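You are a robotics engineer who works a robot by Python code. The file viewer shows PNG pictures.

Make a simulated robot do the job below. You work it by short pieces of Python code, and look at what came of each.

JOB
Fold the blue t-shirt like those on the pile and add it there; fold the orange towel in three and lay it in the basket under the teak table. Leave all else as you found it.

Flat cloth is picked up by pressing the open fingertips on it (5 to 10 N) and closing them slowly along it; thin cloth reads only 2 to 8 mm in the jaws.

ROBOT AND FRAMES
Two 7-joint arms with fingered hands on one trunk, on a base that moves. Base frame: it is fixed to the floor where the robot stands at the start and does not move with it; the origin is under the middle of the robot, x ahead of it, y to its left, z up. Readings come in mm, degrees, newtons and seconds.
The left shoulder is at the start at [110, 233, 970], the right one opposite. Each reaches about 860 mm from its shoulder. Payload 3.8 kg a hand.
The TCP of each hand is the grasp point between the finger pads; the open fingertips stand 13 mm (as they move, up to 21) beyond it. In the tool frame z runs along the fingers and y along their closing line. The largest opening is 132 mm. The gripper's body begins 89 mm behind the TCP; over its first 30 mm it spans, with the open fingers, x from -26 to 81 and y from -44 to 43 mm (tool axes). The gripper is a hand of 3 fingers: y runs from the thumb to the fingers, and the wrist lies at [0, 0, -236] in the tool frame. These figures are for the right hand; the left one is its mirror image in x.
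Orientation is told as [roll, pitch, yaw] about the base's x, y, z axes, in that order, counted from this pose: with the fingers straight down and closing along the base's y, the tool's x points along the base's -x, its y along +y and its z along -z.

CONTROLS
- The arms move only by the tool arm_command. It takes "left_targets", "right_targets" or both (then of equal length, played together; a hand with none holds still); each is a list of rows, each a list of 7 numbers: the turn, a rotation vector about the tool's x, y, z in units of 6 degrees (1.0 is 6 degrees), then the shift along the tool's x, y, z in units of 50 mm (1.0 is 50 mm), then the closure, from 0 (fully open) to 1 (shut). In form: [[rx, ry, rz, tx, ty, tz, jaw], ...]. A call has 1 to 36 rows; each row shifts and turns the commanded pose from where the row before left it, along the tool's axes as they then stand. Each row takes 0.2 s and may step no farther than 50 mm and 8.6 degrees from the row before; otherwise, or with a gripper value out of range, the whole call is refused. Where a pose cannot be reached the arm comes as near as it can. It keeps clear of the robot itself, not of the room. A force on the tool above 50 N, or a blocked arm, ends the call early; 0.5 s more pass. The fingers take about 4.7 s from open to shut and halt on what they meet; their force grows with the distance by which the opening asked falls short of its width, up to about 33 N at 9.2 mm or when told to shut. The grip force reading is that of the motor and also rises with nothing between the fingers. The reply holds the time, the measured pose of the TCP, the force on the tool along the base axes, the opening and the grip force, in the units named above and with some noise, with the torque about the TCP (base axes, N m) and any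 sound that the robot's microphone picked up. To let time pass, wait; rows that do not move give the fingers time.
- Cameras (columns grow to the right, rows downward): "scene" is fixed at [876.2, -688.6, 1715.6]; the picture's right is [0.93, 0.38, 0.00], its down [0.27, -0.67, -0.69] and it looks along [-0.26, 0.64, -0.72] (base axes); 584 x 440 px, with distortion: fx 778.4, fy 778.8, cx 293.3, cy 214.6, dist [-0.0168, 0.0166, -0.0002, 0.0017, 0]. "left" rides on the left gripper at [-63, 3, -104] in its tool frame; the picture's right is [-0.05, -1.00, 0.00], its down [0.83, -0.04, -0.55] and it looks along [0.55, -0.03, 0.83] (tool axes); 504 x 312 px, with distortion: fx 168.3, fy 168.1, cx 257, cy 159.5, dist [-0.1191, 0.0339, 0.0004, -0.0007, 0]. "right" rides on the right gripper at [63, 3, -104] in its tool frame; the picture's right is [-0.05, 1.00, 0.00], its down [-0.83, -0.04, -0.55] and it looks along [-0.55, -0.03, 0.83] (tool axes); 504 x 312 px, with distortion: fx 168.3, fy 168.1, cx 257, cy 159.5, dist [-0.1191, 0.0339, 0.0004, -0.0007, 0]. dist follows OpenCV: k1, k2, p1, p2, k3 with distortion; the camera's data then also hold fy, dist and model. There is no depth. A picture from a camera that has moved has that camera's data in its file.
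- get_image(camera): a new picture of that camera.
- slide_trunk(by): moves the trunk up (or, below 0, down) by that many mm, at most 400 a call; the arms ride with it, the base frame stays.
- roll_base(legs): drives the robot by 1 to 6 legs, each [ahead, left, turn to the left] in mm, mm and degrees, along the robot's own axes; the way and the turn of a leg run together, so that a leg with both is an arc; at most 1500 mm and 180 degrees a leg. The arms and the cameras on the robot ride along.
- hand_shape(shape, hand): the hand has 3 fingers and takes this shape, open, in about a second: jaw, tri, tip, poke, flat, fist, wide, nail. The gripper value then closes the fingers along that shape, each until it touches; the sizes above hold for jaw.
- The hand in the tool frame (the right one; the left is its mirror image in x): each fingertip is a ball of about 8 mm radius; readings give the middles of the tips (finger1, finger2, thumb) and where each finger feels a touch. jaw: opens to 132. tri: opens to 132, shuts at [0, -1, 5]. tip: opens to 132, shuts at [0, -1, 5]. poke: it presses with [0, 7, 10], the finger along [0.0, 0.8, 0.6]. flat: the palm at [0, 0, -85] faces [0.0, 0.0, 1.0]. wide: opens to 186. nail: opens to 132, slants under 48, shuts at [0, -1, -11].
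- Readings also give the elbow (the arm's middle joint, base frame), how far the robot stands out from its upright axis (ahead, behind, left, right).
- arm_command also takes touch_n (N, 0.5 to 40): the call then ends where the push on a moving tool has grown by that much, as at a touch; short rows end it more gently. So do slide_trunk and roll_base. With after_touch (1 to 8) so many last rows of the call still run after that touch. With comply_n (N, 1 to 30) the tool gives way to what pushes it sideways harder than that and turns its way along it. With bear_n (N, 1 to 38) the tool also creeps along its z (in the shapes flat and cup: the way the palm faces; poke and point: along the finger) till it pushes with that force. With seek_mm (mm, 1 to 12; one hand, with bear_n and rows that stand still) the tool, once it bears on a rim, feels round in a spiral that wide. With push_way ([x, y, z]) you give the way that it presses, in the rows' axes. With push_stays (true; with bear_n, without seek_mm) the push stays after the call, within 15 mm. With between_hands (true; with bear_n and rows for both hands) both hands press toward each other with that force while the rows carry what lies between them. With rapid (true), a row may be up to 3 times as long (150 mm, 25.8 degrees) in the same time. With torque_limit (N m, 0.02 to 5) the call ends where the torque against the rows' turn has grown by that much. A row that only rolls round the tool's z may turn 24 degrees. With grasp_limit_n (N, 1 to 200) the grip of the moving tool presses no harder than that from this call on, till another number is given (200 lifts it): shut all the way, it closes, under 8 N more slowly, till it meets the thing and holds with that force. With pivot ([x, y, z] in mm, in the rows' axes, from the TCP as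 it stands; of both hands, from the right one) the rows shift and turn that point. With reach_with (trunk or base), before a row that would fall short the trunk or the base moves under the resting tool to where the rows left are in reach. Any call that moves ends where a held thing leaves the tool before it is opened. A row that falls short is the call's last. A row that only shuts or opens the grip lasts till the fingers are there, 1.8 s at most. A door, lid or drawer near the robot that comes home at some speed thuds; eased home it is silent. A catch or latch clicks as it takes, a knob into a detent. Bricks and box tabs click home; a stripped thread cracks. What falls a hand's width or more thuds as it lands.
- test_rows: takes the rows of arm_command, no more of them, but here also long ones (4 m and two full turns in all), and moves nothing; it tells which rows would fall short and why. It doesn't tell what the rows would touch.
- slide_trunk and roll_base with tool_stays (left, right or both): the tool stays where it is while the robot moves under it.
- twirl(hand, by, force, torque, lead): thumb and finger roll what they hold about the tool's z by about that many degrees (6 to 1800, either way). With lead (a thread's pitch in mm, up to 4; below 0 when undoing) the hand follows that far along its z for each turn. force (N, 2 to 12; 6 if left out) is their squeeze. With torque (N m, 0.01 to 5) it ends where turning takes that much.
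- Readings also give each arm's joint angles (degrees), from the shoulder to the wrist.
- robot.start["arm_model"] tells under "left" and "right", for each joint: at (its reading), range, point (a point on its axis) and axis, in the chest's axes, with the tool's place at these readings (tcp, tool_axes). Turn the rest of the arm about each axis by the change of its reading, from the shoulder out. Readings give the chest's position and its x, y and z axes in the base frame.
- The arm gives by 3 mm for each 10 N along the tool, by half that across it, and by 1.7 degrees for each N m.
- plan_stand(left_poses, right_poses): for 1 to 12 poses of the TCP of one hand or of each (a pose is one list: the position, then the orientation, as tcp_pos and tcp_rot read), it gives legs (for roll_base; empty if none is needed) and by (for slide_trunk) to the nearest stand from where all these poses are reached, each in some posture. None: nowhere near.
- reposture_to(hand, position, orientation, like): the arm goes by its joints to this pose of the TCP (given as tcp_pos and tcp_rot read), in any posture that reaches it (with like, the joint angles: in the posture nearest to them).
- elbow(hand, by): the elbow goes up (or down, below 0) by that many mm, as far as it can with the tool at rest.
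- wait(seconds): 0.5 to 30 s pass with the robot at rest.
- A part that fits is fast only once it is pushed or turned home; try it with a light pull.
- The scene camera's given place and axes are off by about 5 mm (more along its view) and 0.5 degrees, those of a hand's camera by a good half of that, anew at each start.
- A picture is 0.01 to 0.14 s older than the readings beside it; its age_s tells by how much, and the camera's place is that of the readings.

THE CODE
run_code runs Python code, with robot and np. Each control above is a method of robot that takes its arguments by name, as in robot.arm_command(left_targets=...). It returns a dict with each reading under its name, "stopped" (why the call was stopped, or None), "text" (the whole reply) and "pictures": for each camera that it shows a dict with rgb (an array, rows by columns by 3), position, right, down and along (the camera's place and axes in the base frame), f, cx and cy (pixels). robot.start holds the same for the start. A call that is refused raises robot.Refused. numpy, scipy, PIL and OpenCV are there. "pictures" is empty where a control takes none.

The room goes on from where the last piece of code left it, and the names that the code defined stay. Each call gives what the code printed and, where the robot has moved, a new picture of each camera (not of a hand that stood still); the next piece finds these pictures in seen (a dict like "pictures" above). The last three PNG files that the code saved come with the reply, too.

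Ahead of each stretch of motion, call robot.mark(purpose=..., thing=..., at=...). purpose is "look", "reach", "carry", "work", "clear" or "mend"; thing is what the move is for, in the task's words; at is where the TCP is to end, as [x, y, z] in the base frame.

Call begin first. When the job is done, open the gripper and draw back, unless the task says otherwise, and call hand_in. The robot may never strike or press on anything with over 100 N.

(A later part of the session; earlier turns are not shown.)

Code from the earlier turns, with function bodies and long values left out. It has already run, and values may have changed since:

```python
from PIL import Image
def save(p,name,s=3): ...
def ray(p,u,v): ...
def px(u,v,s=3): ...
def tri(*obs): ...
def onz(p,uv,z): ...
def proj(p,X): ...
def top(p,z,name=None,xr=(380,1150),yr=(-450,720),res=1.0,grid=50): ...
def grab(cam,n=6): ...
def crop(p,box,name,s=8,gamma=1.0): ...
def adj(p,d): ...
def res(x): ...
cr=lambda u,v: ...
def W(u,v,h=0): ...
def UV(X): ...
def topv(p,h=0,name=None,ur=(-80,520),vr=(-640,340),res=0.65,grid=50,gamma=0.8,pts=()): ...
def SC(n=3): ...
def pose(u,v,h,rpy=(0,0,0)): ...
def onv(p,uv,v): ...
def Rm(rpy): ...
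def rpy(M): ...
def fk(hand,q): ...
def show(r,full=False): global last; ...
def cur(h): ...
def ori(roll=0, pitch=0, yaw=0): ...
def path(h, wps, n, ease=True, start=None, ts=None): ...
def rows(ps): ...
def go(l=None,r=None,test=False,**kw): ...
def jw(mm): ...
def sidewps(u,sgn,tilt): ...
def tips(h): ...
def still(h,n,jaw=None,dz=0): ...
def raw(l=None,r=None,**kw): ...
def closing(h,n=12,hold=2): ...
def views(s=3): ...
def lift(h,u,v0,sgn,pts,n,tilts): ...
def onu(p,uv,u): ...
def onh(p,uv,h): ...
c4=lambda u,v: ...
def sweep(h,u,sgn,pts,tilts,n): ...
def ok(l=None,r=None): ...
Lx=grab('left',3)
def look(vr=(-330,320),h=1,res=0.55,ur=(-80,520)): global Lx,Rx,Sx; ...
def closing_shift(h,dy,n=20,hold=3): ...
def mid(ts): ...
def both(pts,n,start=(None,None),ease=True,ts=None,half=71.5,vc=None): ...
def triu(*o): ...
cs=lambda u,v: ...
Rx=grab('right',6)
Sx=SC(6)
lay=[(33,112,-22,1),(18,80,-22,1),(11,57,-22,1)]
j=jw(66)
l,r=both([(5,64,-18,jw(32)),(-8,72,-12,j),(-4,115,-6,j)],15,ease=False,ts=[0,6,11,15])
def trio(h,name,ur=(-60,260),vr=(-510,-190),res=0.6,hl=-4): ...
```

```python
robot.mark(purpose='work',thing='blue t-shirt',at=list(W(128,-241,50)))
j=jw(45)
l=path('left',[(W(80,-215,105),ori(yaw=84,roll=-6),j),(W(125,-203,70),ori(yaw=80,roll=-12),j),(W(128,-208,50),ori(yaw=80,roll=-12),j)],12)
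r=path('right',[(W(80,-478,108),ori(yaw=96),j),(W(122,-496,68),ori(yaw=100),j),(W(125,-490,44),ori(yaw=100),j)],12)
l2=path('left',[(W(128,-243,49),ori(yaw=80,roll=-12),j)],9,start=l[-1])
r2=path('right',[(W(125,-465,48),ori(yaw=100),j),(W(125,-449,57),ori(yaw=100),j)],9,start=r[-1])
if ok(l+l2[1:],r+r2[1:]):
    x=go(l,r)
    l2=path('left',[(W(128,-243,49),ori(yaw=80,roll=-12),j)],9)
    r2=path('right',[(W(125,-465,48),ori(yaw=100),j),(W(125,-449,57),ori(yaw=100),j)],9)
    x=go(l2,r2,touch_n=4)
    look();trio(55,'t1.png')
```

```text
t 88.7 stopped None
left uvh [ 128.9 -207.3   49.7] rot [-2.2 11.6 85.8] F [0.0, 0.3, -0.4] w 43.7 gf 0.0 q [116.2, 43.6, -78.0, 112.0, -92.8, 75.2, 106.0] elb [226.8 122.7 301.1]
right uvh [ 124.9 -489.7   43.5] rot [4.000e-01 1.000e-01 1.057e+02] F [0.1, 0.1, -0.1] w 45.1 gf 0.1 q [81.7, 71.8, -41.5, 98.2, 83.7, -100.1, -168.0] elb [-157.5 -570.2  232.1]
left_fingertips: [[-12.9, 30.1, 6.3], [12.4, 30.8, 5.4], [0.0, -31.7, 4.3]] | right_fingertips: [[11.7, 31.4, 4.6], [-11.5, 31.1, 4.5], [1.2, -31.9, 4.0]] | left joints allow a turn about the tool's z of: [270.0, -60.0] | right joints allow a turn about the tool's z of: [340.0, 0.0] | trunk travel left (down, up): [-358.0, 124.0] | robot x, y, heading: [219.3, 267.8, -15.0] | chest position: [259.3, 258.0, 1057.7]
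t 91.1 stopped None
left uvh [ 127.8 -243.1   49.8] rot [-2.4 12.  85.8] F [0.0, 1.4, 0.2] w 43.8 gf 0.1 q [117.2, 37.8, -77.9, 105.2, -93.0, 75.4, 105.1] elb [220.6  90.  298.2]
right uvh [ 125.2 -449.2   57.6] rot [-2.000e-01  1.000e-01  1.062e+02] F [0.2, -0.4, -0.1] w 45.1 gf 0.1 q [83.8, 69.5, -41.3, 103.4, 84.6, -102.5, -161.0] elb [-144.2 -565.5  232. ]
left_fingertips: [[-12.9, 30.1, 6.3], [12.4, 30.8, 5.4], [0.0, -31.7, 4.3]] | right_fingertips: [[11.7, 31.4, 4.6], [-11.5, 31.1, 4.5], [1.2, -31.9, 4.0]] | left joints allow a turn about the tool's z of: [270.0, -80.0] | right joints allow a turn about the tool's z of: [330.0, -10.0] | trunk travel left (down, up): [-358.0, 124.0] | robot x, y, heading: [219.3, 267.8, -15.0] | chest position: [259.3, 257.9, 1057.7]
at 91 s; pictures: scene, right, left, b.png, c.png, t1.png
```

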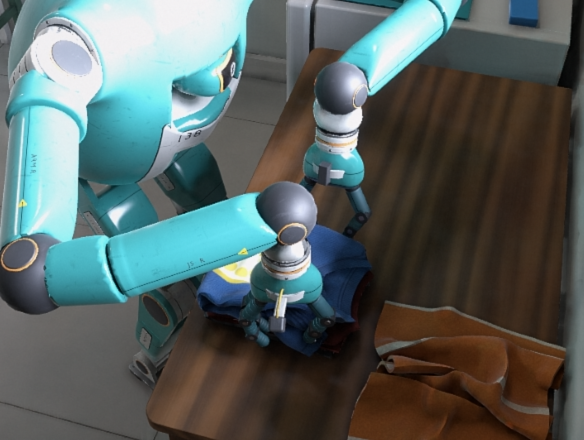

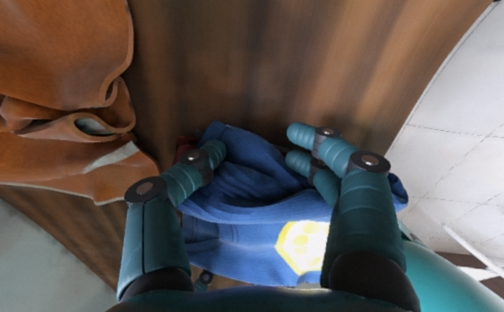

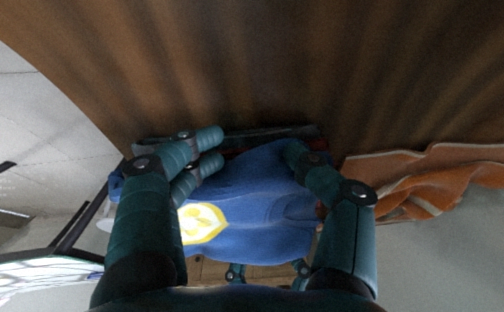

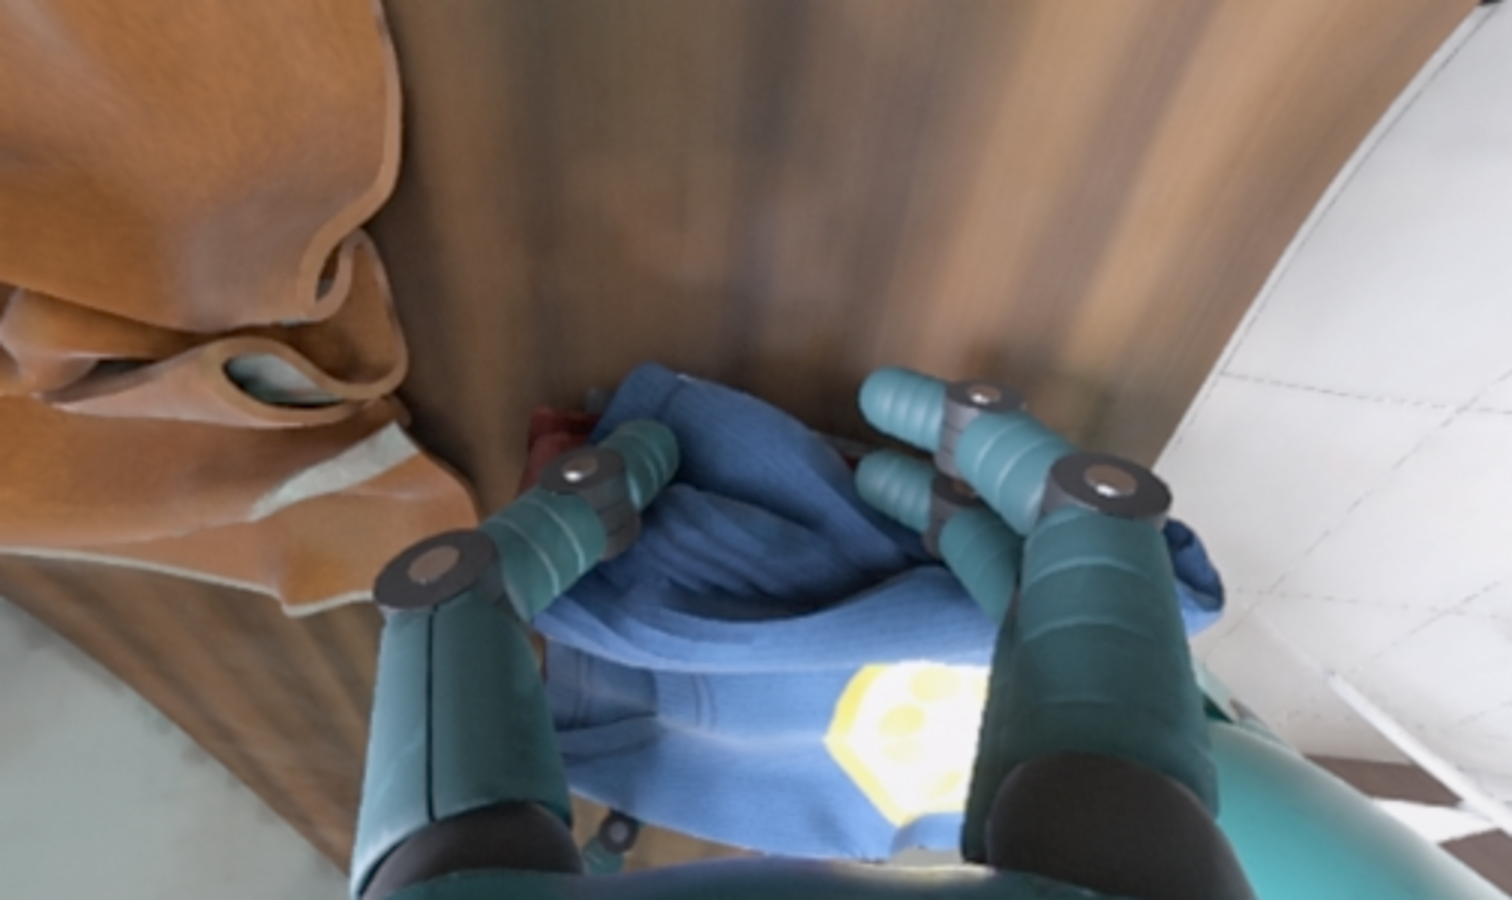

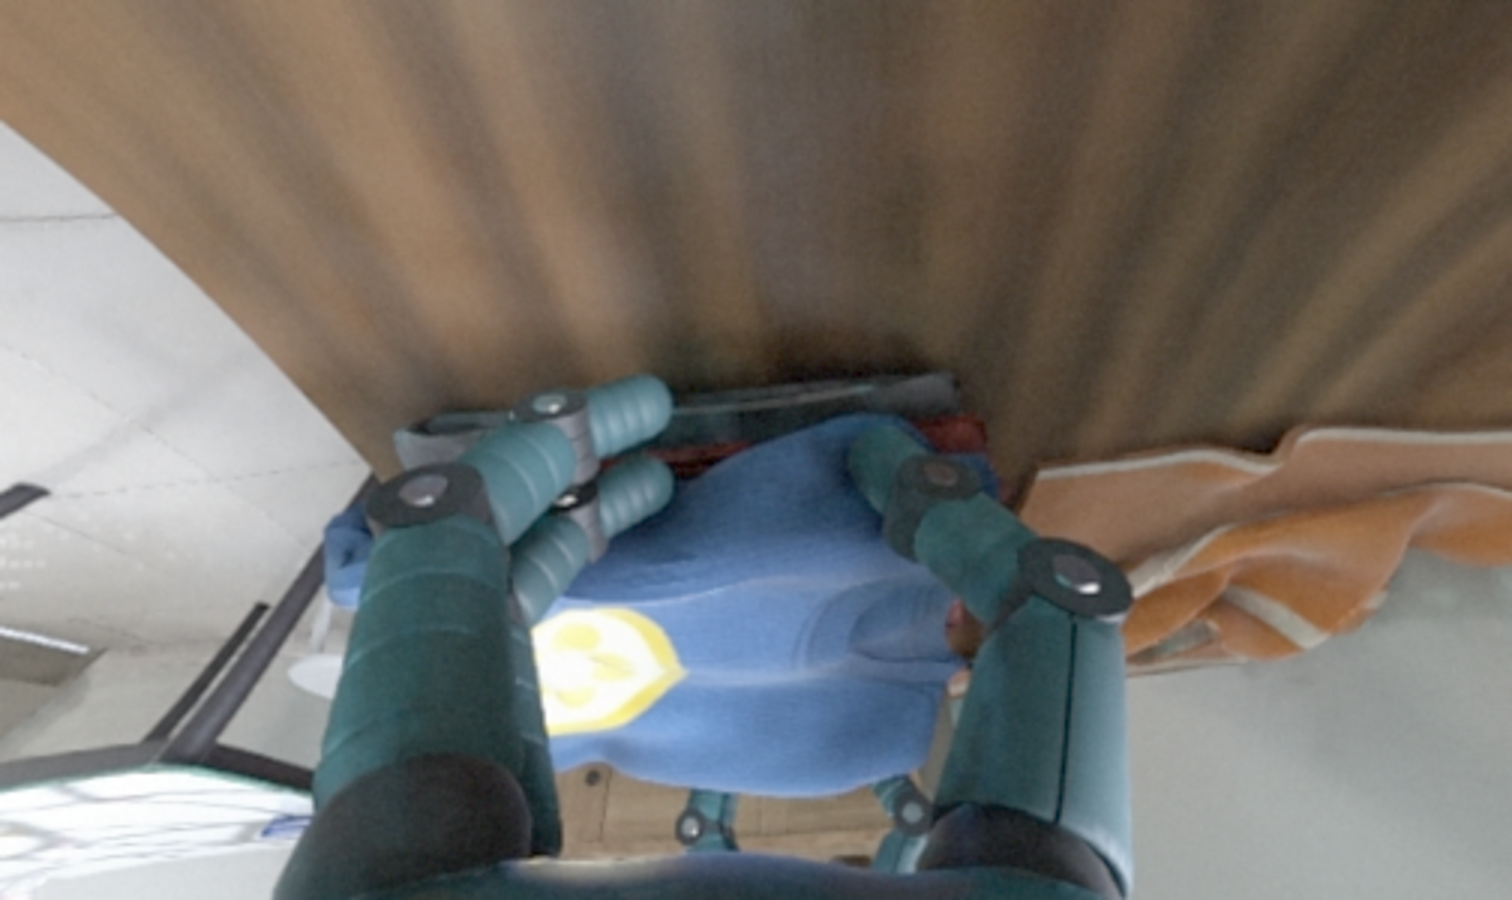

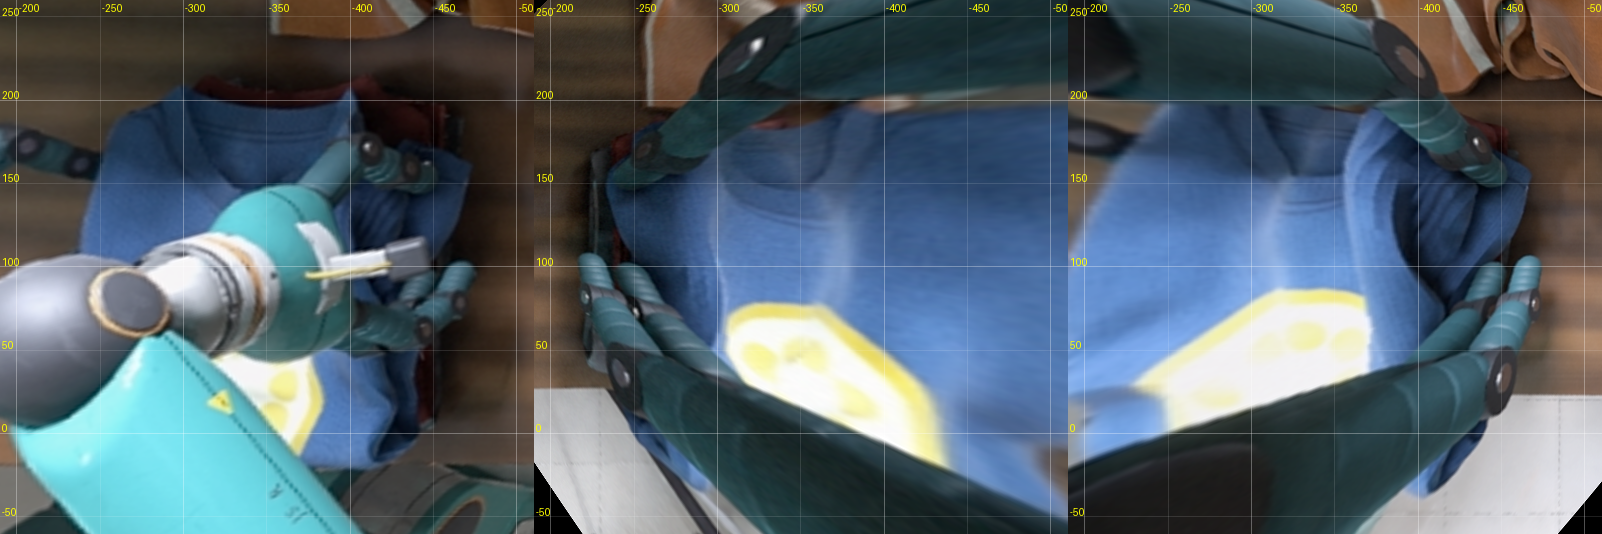

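```python
robot.mark(purpose='clear',thing='blue t-shirt',at=list(W(128,-215,110)))
l=path('left',[(W(128,-226,70),ori(yaw=80,roll=-10),j),(W(130,-212,115),ori(yaw=80,roll=-5),j)],7)
r=path('right',[(W(125,-466,80),ori(yaw=98),j),(W(125,-478,120),ori(yaw=94),j)],7)
if ok(l,r):
    x=go(l,r);look();trio(55,'t1.png')
```

```text
t 93.2 stopped None
left uvh [ 130.3 -211.9  114.5] rot [-0.7  5.  85.6] F [0.1, -0.2, 0.1] w 44.6 gf 0.0 q [125.0, 40.5, -75.2, 103.7, -80.6, 85.5, 101.9] elb [217.   95.6 343. ]
right uvh [ 125.1 -478.7  120.6] rot [-0.2 -0.3 99.9] F [0.3, 0.1, -0.1] w 45.1 gf 0.0 q [95.1, 76.0, -47.4, 98.4, 93.2, -103.6, -159.7] elb [-150.7 -571.   283.9]
left_fingertips: [[-12.9, 30.1, 6.3], [12.4, 30.8, 5.4], [-0.5, -32.2, 4.4]] | right_fingertips: [[11.7, 31.4, 4.6], [-11.5, 31.1, 4.5], [1.2, -31.9, 4.0]] | left joints allow a turn about the tool's z of: [270.0, -70.0] | right joints allow a turn about the tool's z of: [330.0, -10.0] | trunk travel left (down, up): [-358.0, 124.0] | robot x, y, heading: [219.3, 267.7, -15.0] | chest position: [259.7, 257.8, 1055.5]
at 93 s; pictures: scene, right, left, b.png, c.png, t1.png
```

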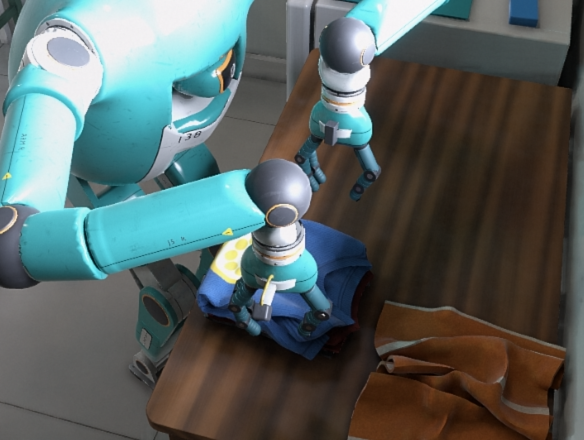

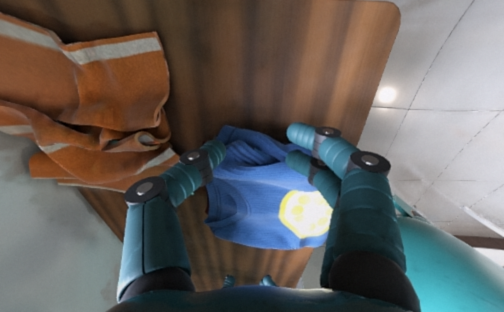

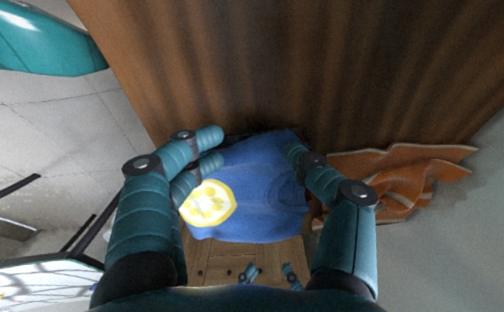

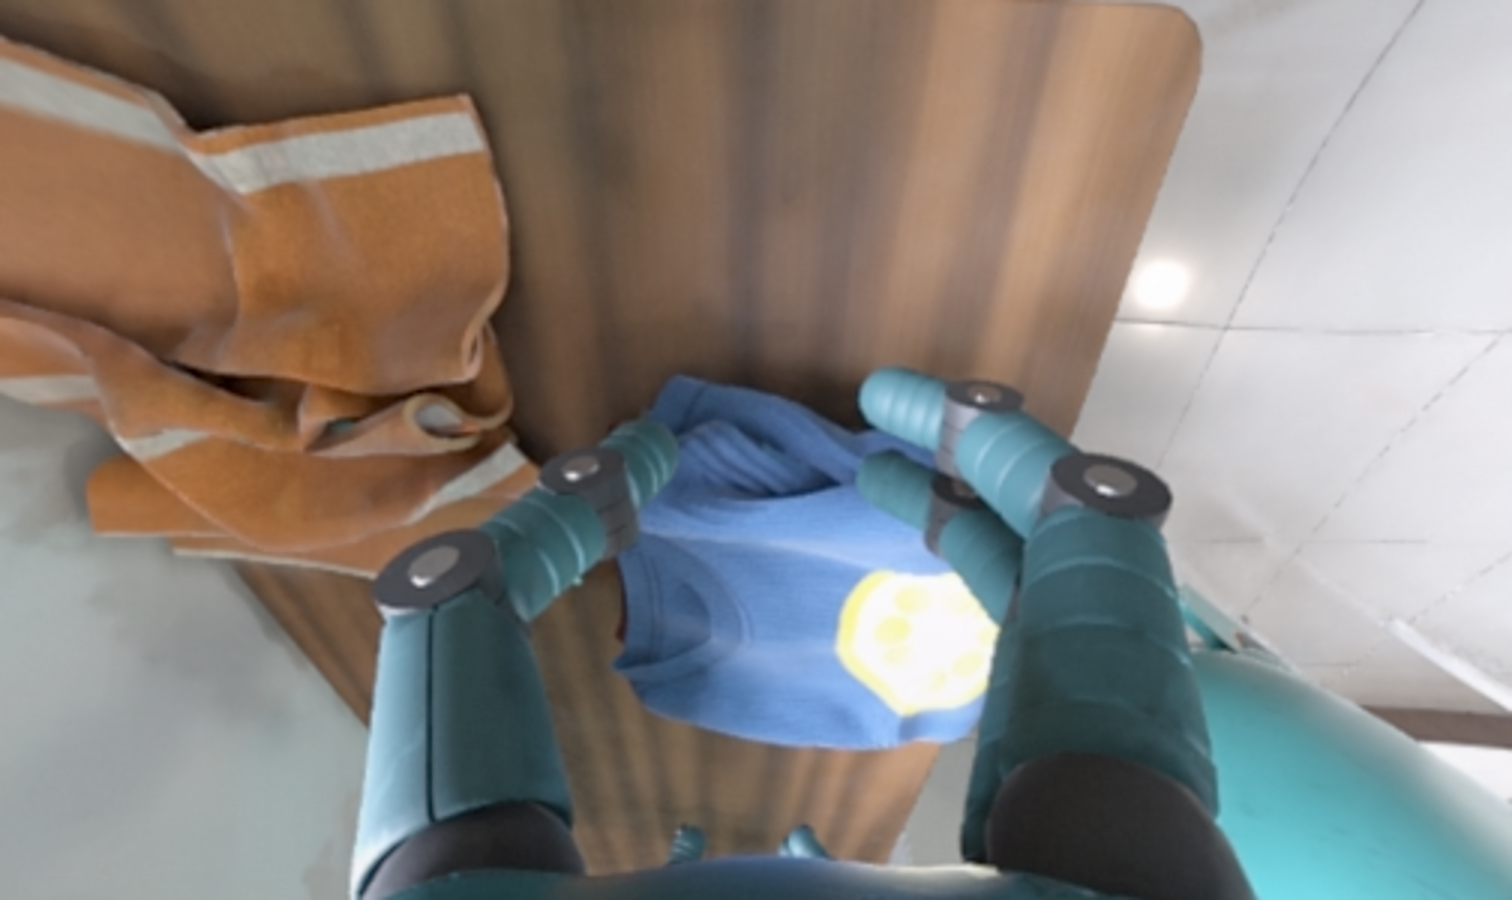

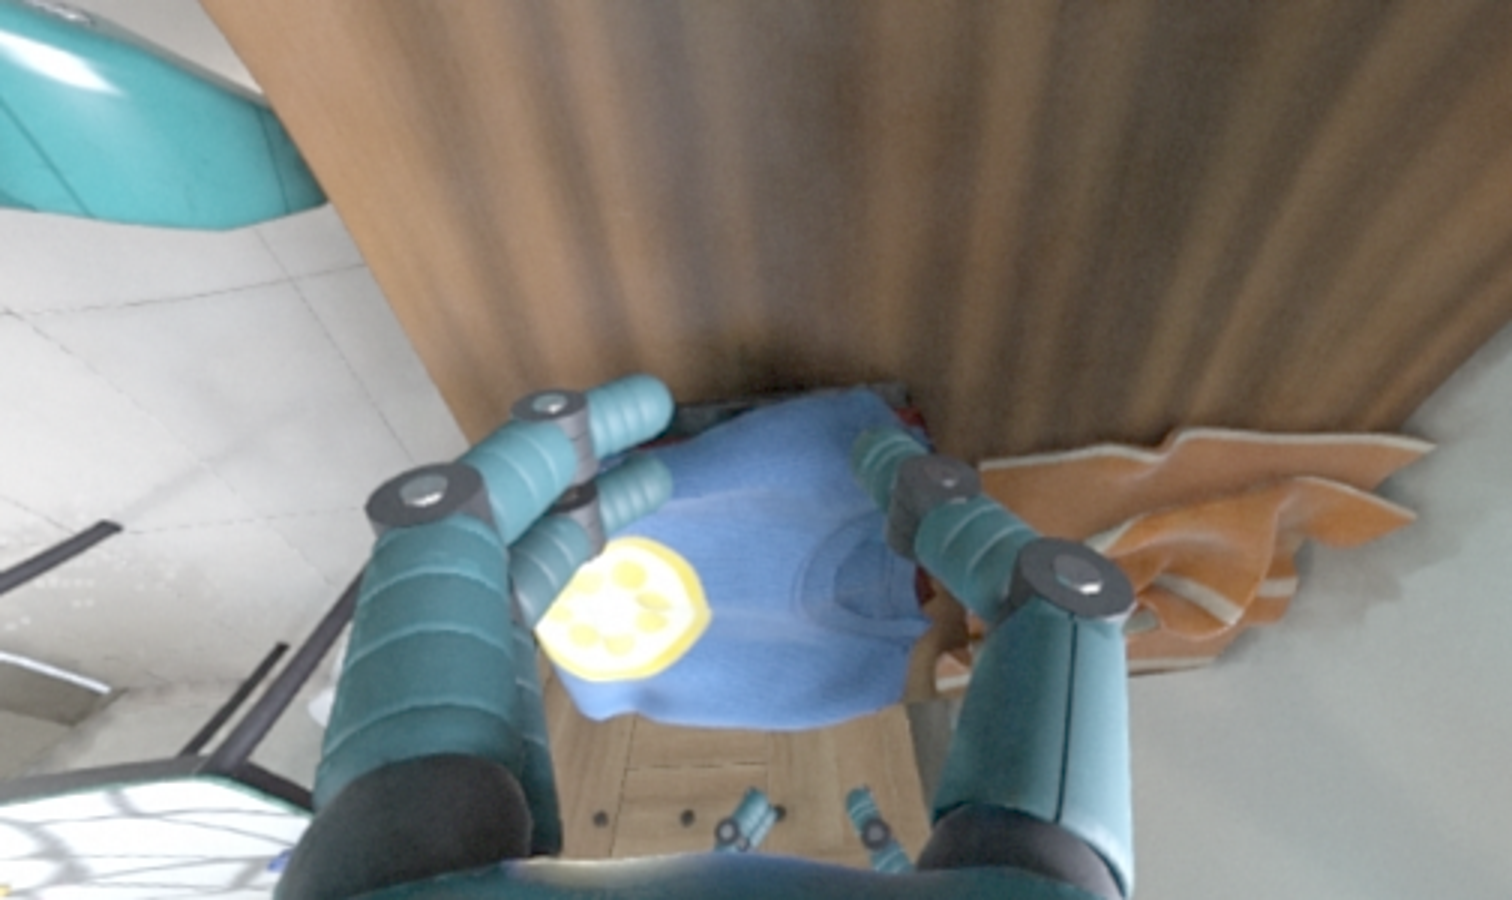

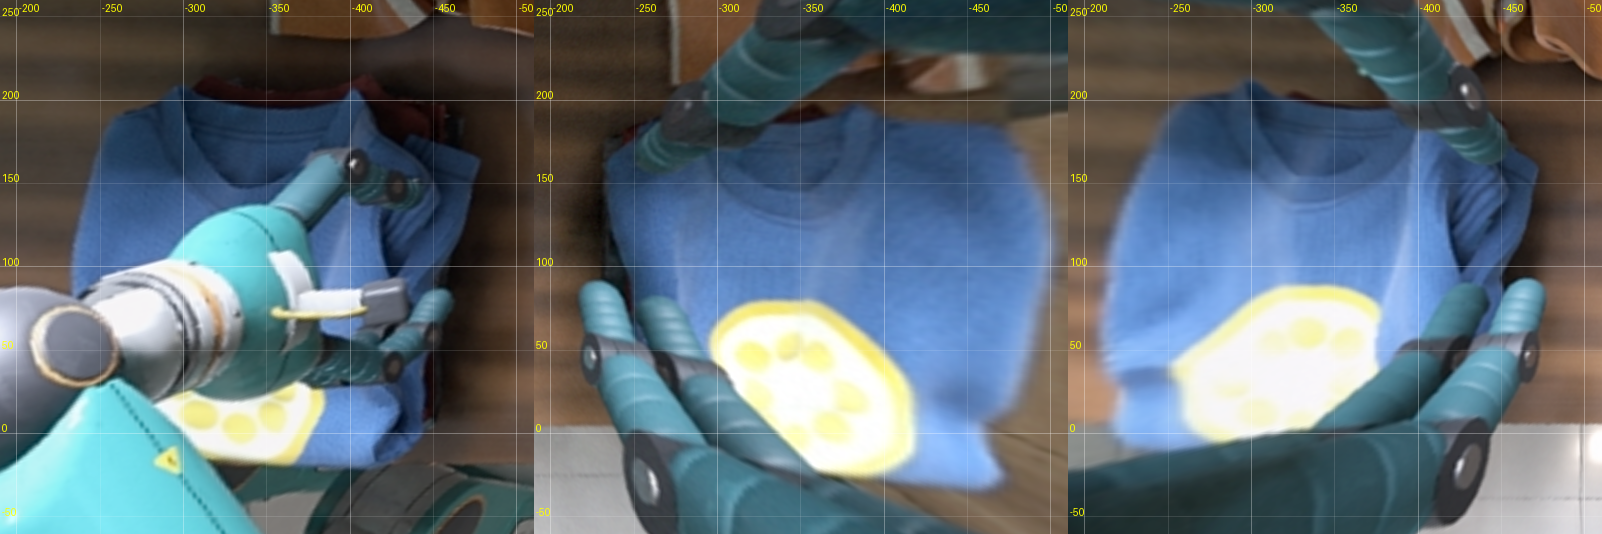

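```python
Rx=grab('right',8);Lx=grab('left',8);Sx=SC(6)
crop(Rx,(180,105,350,265),'b.png',8,0.7);crop(Lx,(160,105,330,265),'c.png',8,0.55);crop(Sx,(190,205,385,375),'t1.png',7,0.5)
print(UV(Rx['position']),UV(Lx['position']))
```

```text
[ 125.9 -541.8  224.3] [ 139.1 -141.5  213.4]
at 93 s; pictures: b.png, c.png, t1.png
```

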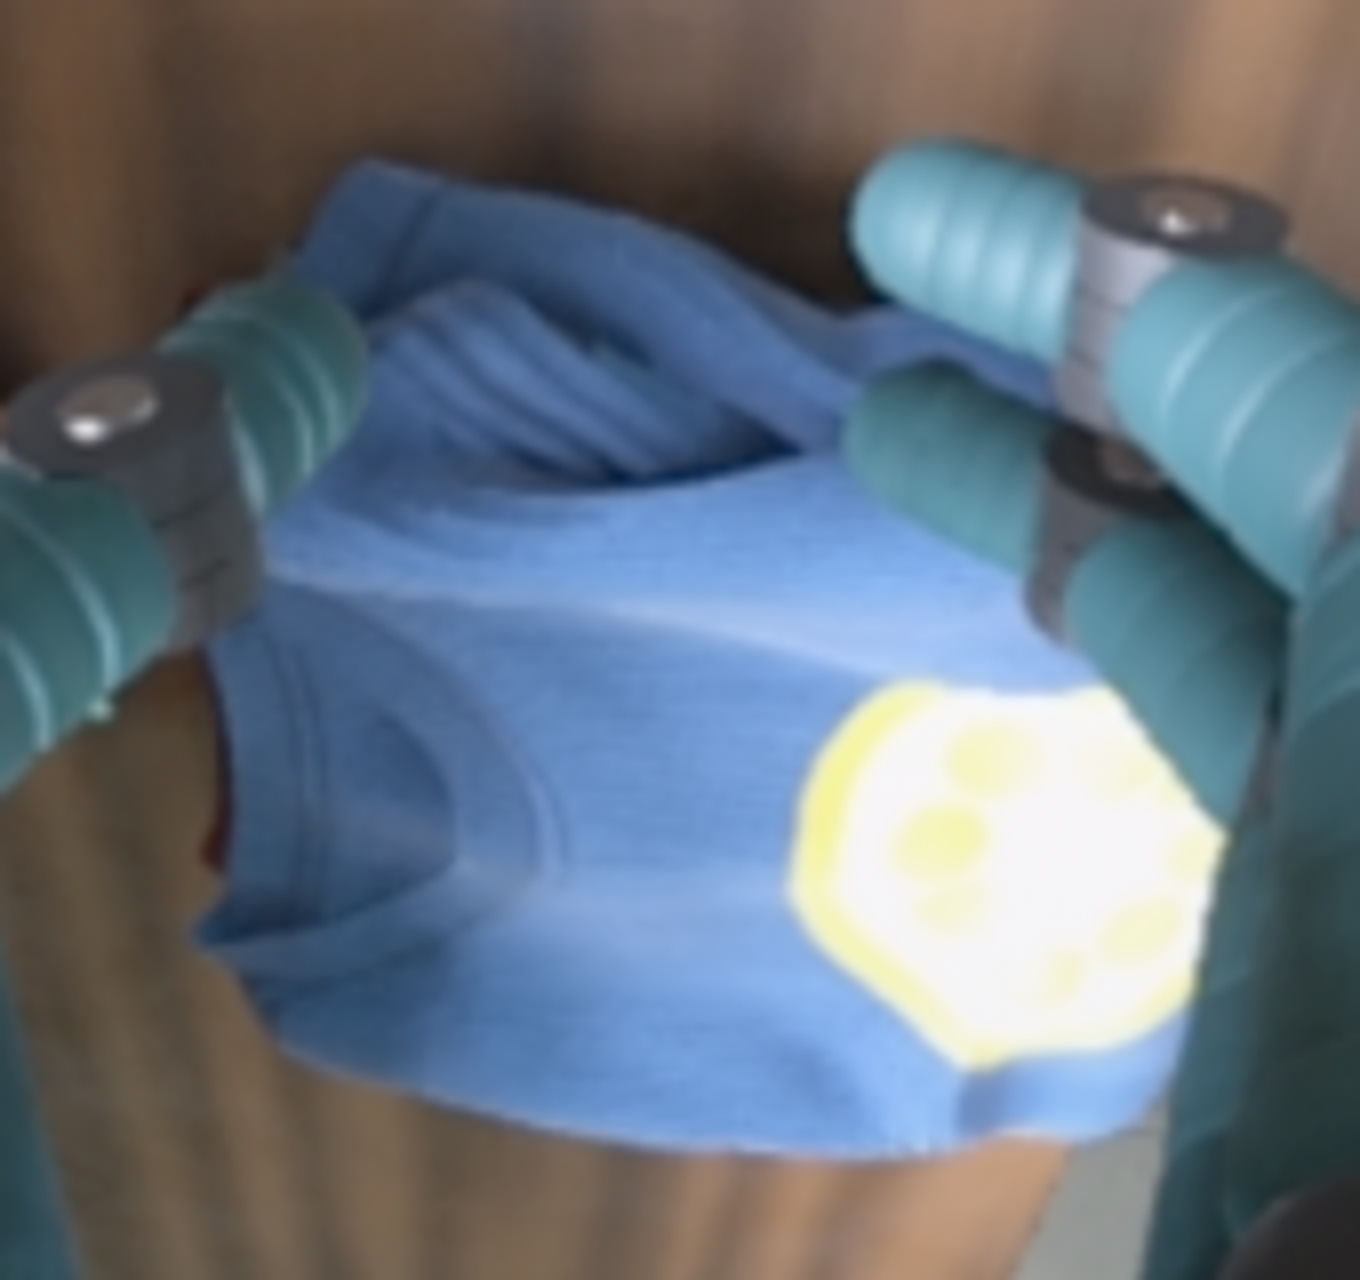

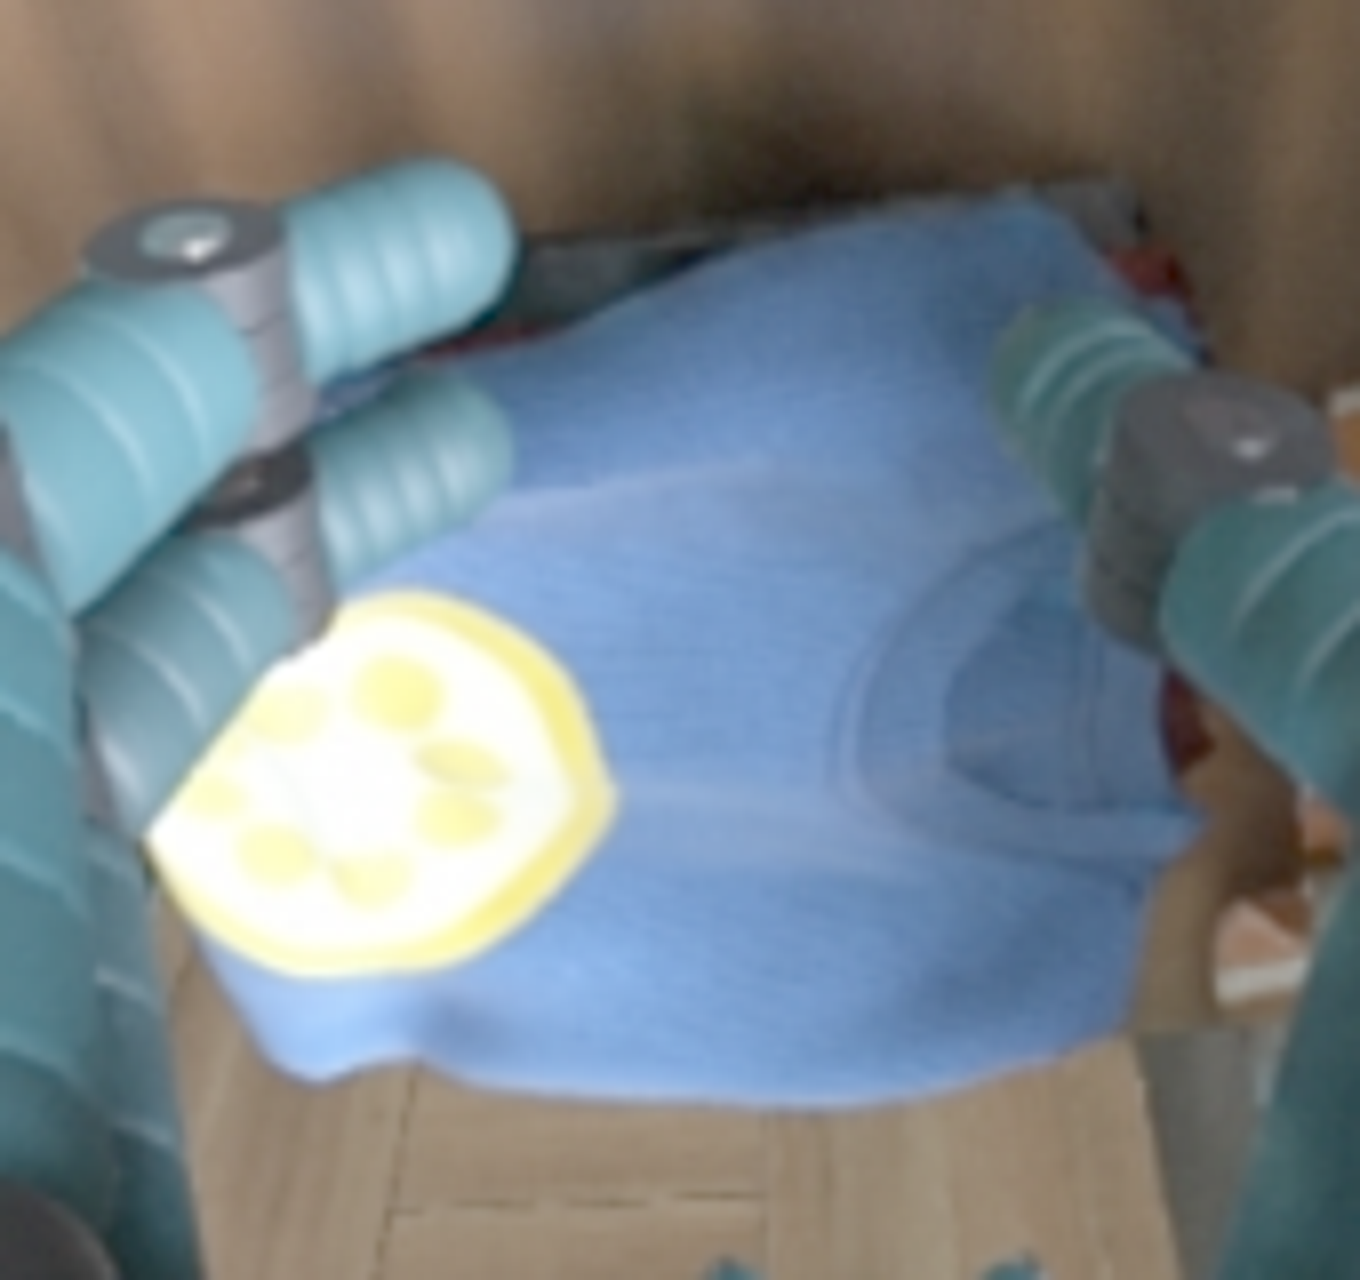

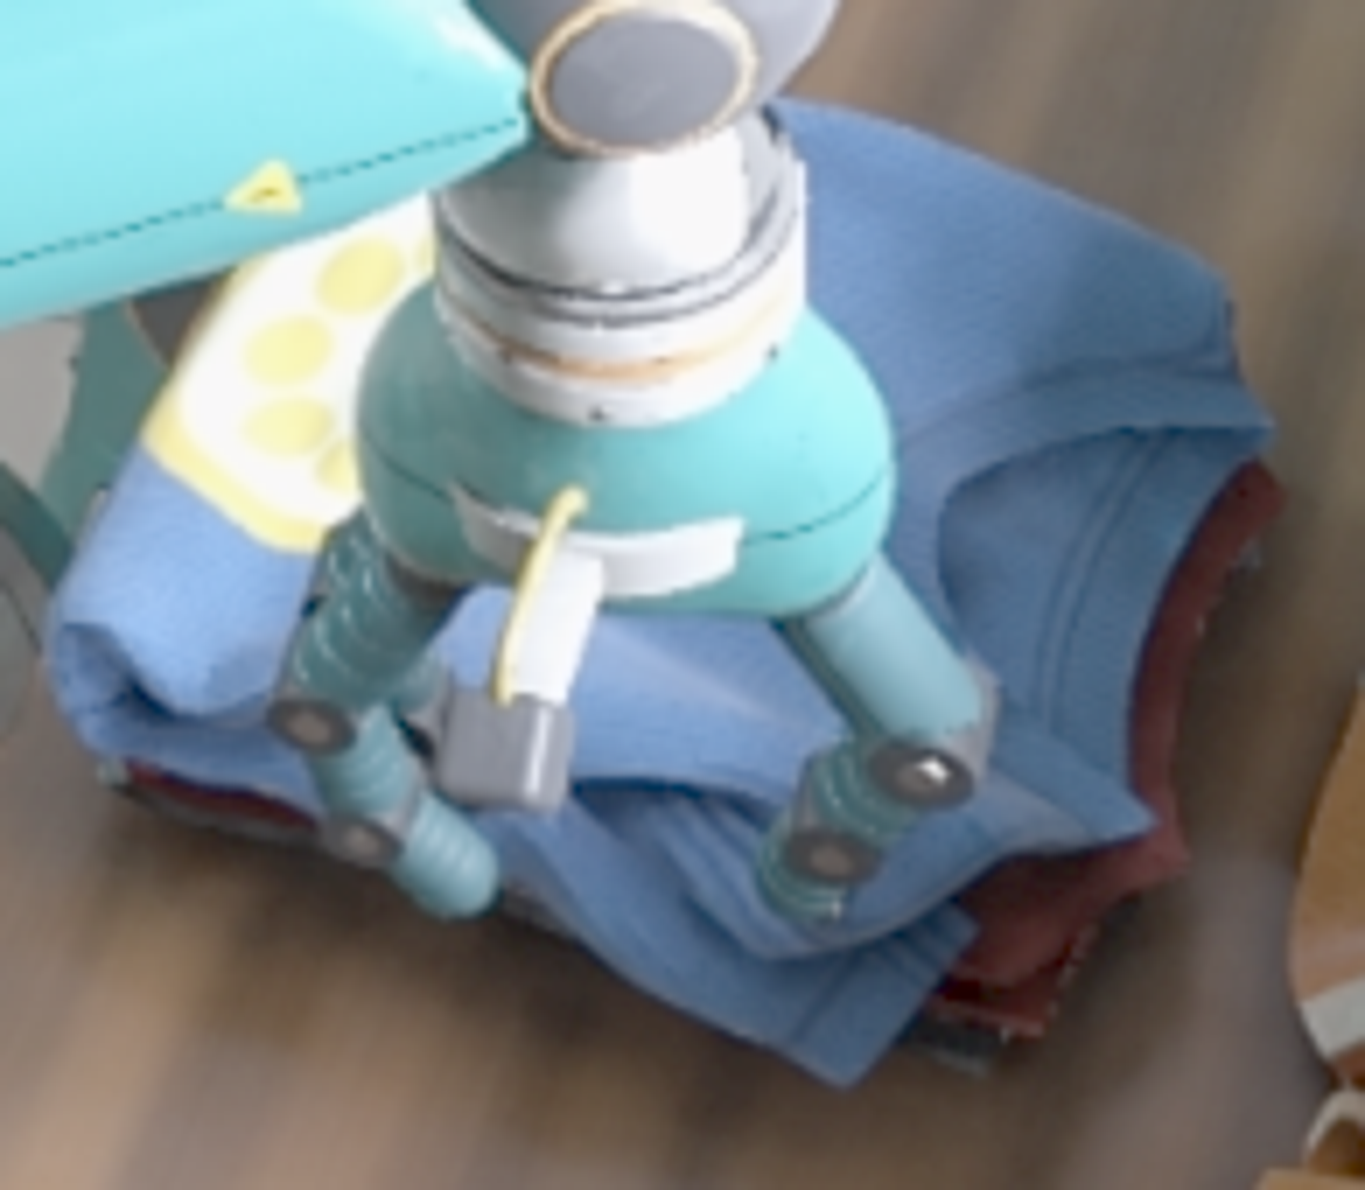

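```python
cs=lambda u,v:(190+(u+.5)/7-.5,205+(v+.5)/7-.5)
cr=lambda u,v:(180+(u+.5)/8-.5,105+(v+.5)/8-.5)
cl=lambda u,v:(160+(u+.5)/8-.5,105+(v+.5)/8-.5)
print('hem corner',triu((Sx,cs(850,1085)),(Rx,cr(365,160))))
print('lobe',triu((Sx,cs(770,955)),(Rx,cr(490,282))))
print('flap free corner',onh(Sx,cs(975,928),44))
print('print tip',triu((Lx,cl(617,795)),(Rx,cr(800,790))))
print('left hem?',onh(Lx,cl(1195,320),40),'left bulge',onh(Lx,cl(1020,195),42),onh(Lx,cl(1020,195),52))
j=jw(34)
for rl in(50,60):
    r=path('right',[(W(140,-520,95),ori(yaw=45,roll=rl*0.6),j),(W(148,-490,58),ori(yaw=0,roll=rl),j),(W(148,-450,40),ori(yaw=0,roll=rl),j)],18)
    l=path('left',[(W(90,-330,125),ori(yaw=85,roll=-15),jw(60)),(W(80,-400,105),ori(yaw=90,roll=-15),jw(60)),(W(80,-412,76),ori(yaw=90,roll=-15),jw(60))],18)
    print(rl,ok(l,r))
```

```text
hem corner (array([ 162.8, -464.8,   36.4]), [0.5, 0.5])
lobe (array([ 143.1, -454.4,   56.9]), [0.2, 0.2])
flap free corner [ 177.9 -428.4   44. ]
print tip (array([  86. , -348.4,   55.9]), [3.6, 3.6])
left hem? [ 190.1 -264.3   40. ] left bulge [ 162.8 -237.7   42. ] [ 161.5 -232.1   52. ]
50 True
60 True
at 93 s; pictures: scene
```

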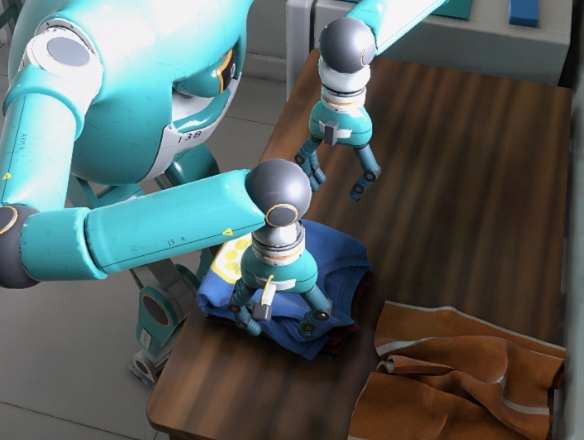

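```python
robot.mark(purpose='mend',thing='blue t-shirt',at=list(W(158,-375,83)))
wj=64;j=jw(wj)
Mt=ori(yaw=0,roll=40)
def thumb(u,v,h,M=Mt): return W(u,v,h)-M@np.array([0,-(wj/2+9),4.])
r=path('right',[(thumb(150,-500,90,ori(yaw=45,roll=22)),ori(yaw=45,roll=22),j),(thumb(159,-482,53),Mt,j)],14)
l=path('left',[(W(95,-255,110),ori(yaw=86,roll=-10),jw(45)),(W(80,-275,80),ori(yaw=90,roll=-10),jw(45))],14)
r2=path('right',[(thumb(159,-405,53),Mt,j),(thumb(205,-398,60),Mt,j),(thumb(212,-405,110),Mt,j)],16,start=r[-1])
l2=path('left',[(W(80,-278,60),ori(yaw=90,roll=-10),jw(45))],16,start=l[-1])
if ok(l+l2[1:],r+r2[1:]):
    x=go(l,r)
    x=raw(l=still('left',4,dz=14)+still('left',3),bear_n=3)
    look();crop(Sx,(190,205,385,375),'t1.png',7,0.5)
```

```text
Traceback (most recent call last):
  File "code40", line 11, in <module>
    x=go(l,r)
  File "code9", line 37, in go
    x=robot.arm_command(**a,**kw)
Refused: row 6 steps farther than a row can; nothing moved
at 93 s; pictures: scene
```

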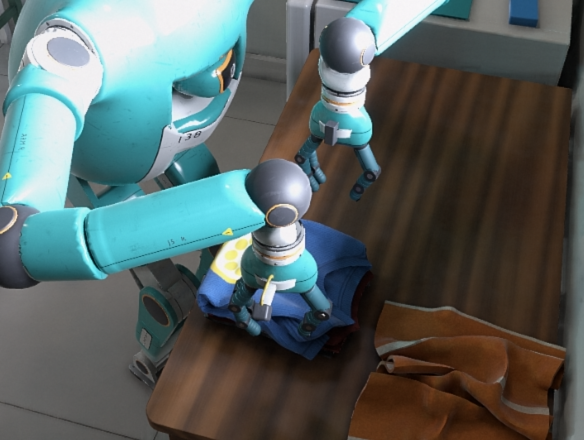

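```python
r=path('right',[(thumb(160,-505,100,ori(yaw=45,roll=24)),ori(yaw=45,roll=24),j),(thumb(159,-482,53),Mt,j)],17)
l=path('left',[(W(95,-255,110),ori(yaw=86,roll=-10),jw(45)),(W(80,-275,80),ori(yaw=90,roll=-10),jw(45))],17)
for q in r[::3]:print(UV(q[0]+q[1]@np.array([0,-41,4])),UV(q[0]+q[1]@np.array([12,40,5])),UV(q[0]+q[1]@np.array([-12,40,5])))
if ok(l,r):
    x=go(l,r)
    x=raw(l=still('left',4,dz=14)+still('left',3),bear_n=3)
    look();crop(Sx,(190,205,385,375),'t1.png',7,0.5)
```

```text
[ 166.  -475.8  116.7] [  86.1 -493.4  115.4] [  84.4 -469.5  115.5]
[ 166.  -484.2  114.5] [  84.1 -485.2  115.9] [  87.4 -461.5  118.2]
[ 164.3 -495.4  108.8] [  86.  -472.7  117. ] [  96.3 -451.7  122.1]
[ 159.9 -505.2   99.7] [  94.5 -459.8  119.1] [ 111.6 -444.4  125.9]
[ 156.8 -502.5   81.7] [ 112.7 -443.7  117.8] [ 134.6 -435.   122.4]
[ 157.9 -489.6   62.1] [ 135.5 -426.7  109.4] [ 159.3 -424.   111. ]
t 97.0 stopped None
left uvh [  80.4 -275.4   80.3] rot [-0.1  9.8 95.8] F [-0.1, -0.1, 0.0] w 44.6 gf 0.1 q [124.0, 29.4, -77.7, 100.8, -87.9, 78.6, 119.8] elb [200.   37.9 324.9]
right uvh [ 158.9 -452.7   81.1] rot [39.9  0.3  5.7] F [-0.3, -0.1, 0.0] w 63.7 gf 0.0 q [87.4, 69.6, -47.8, 70.0, 121.7, -95.4, -88.2] elb [-135.8 -563.4  241. ]
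left_fingertips: [[-12.9, 30.1, 6.3], [12.4, 30.8, 5.4], [-0.5, -32.2, 4.4]] | right_fingertips: [[12.3, 39.9, 5.1], [-12.2, 40.1, 5.4], [-0.9, -40.7, 3.7]] | left joints allow a turn about the tool's z of: [290.0, -50.0] | right joints allow a turn about the tool's z of: [270.0, -90.0] | trunk travel left (down, up): [-358.0, 124.0] | robot x, y, heading: [219.3, 267.8, -15.0] | chest position: [259.4, 257.8, 1057.2]
t 98.8 stopped None
left uvh [  80.5 -278.6   60.7] rot [ 0.   9.8 95.8] F [0.5, 0.6, 2.5] w 45.0 gf 0.1 q [122.4, 28.4, -79.0, 100.2, -89.9, 77.3, 119.9] elb [200.9  35.  312.9]
right uvh [ 158.8 -452.8   81.2] rot [39.8  0.2  5.9] F [-0.3, -0.1, -0.1] w 63.7 gf 0.0 q [87.4, 69.6, -47.7, 70.1, 121.6, -95.4, -88.3] elb [-135.8 -563.4  241. ]
left_mean force: [0.15, 0.69, 2.12] | left_fingertips: [[-11.3, 30.5, 4.9], [12.4, 30.8, 5.4], [-0.5, -32.2, 4.4]] | right_mean force: [-0.23, -0.04, 0.02] | right_fingertips: [[12.3, 39.9, 5.1], [-12.2, 40.1, 5.4], [-0.9, -40.7, 3.7]] | left joints allow a turn about the tool's z of: [290.0, -50.0] | trunk travel left (down, up): [-358.0, 124.0] | robot x, y, heading: [219.3, 267.7, -15.0] | chest position: [259.4, 257.9, 1057.2]
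at 100 s; pictures: scene, right, left, b.png, c.png, t1.png
```

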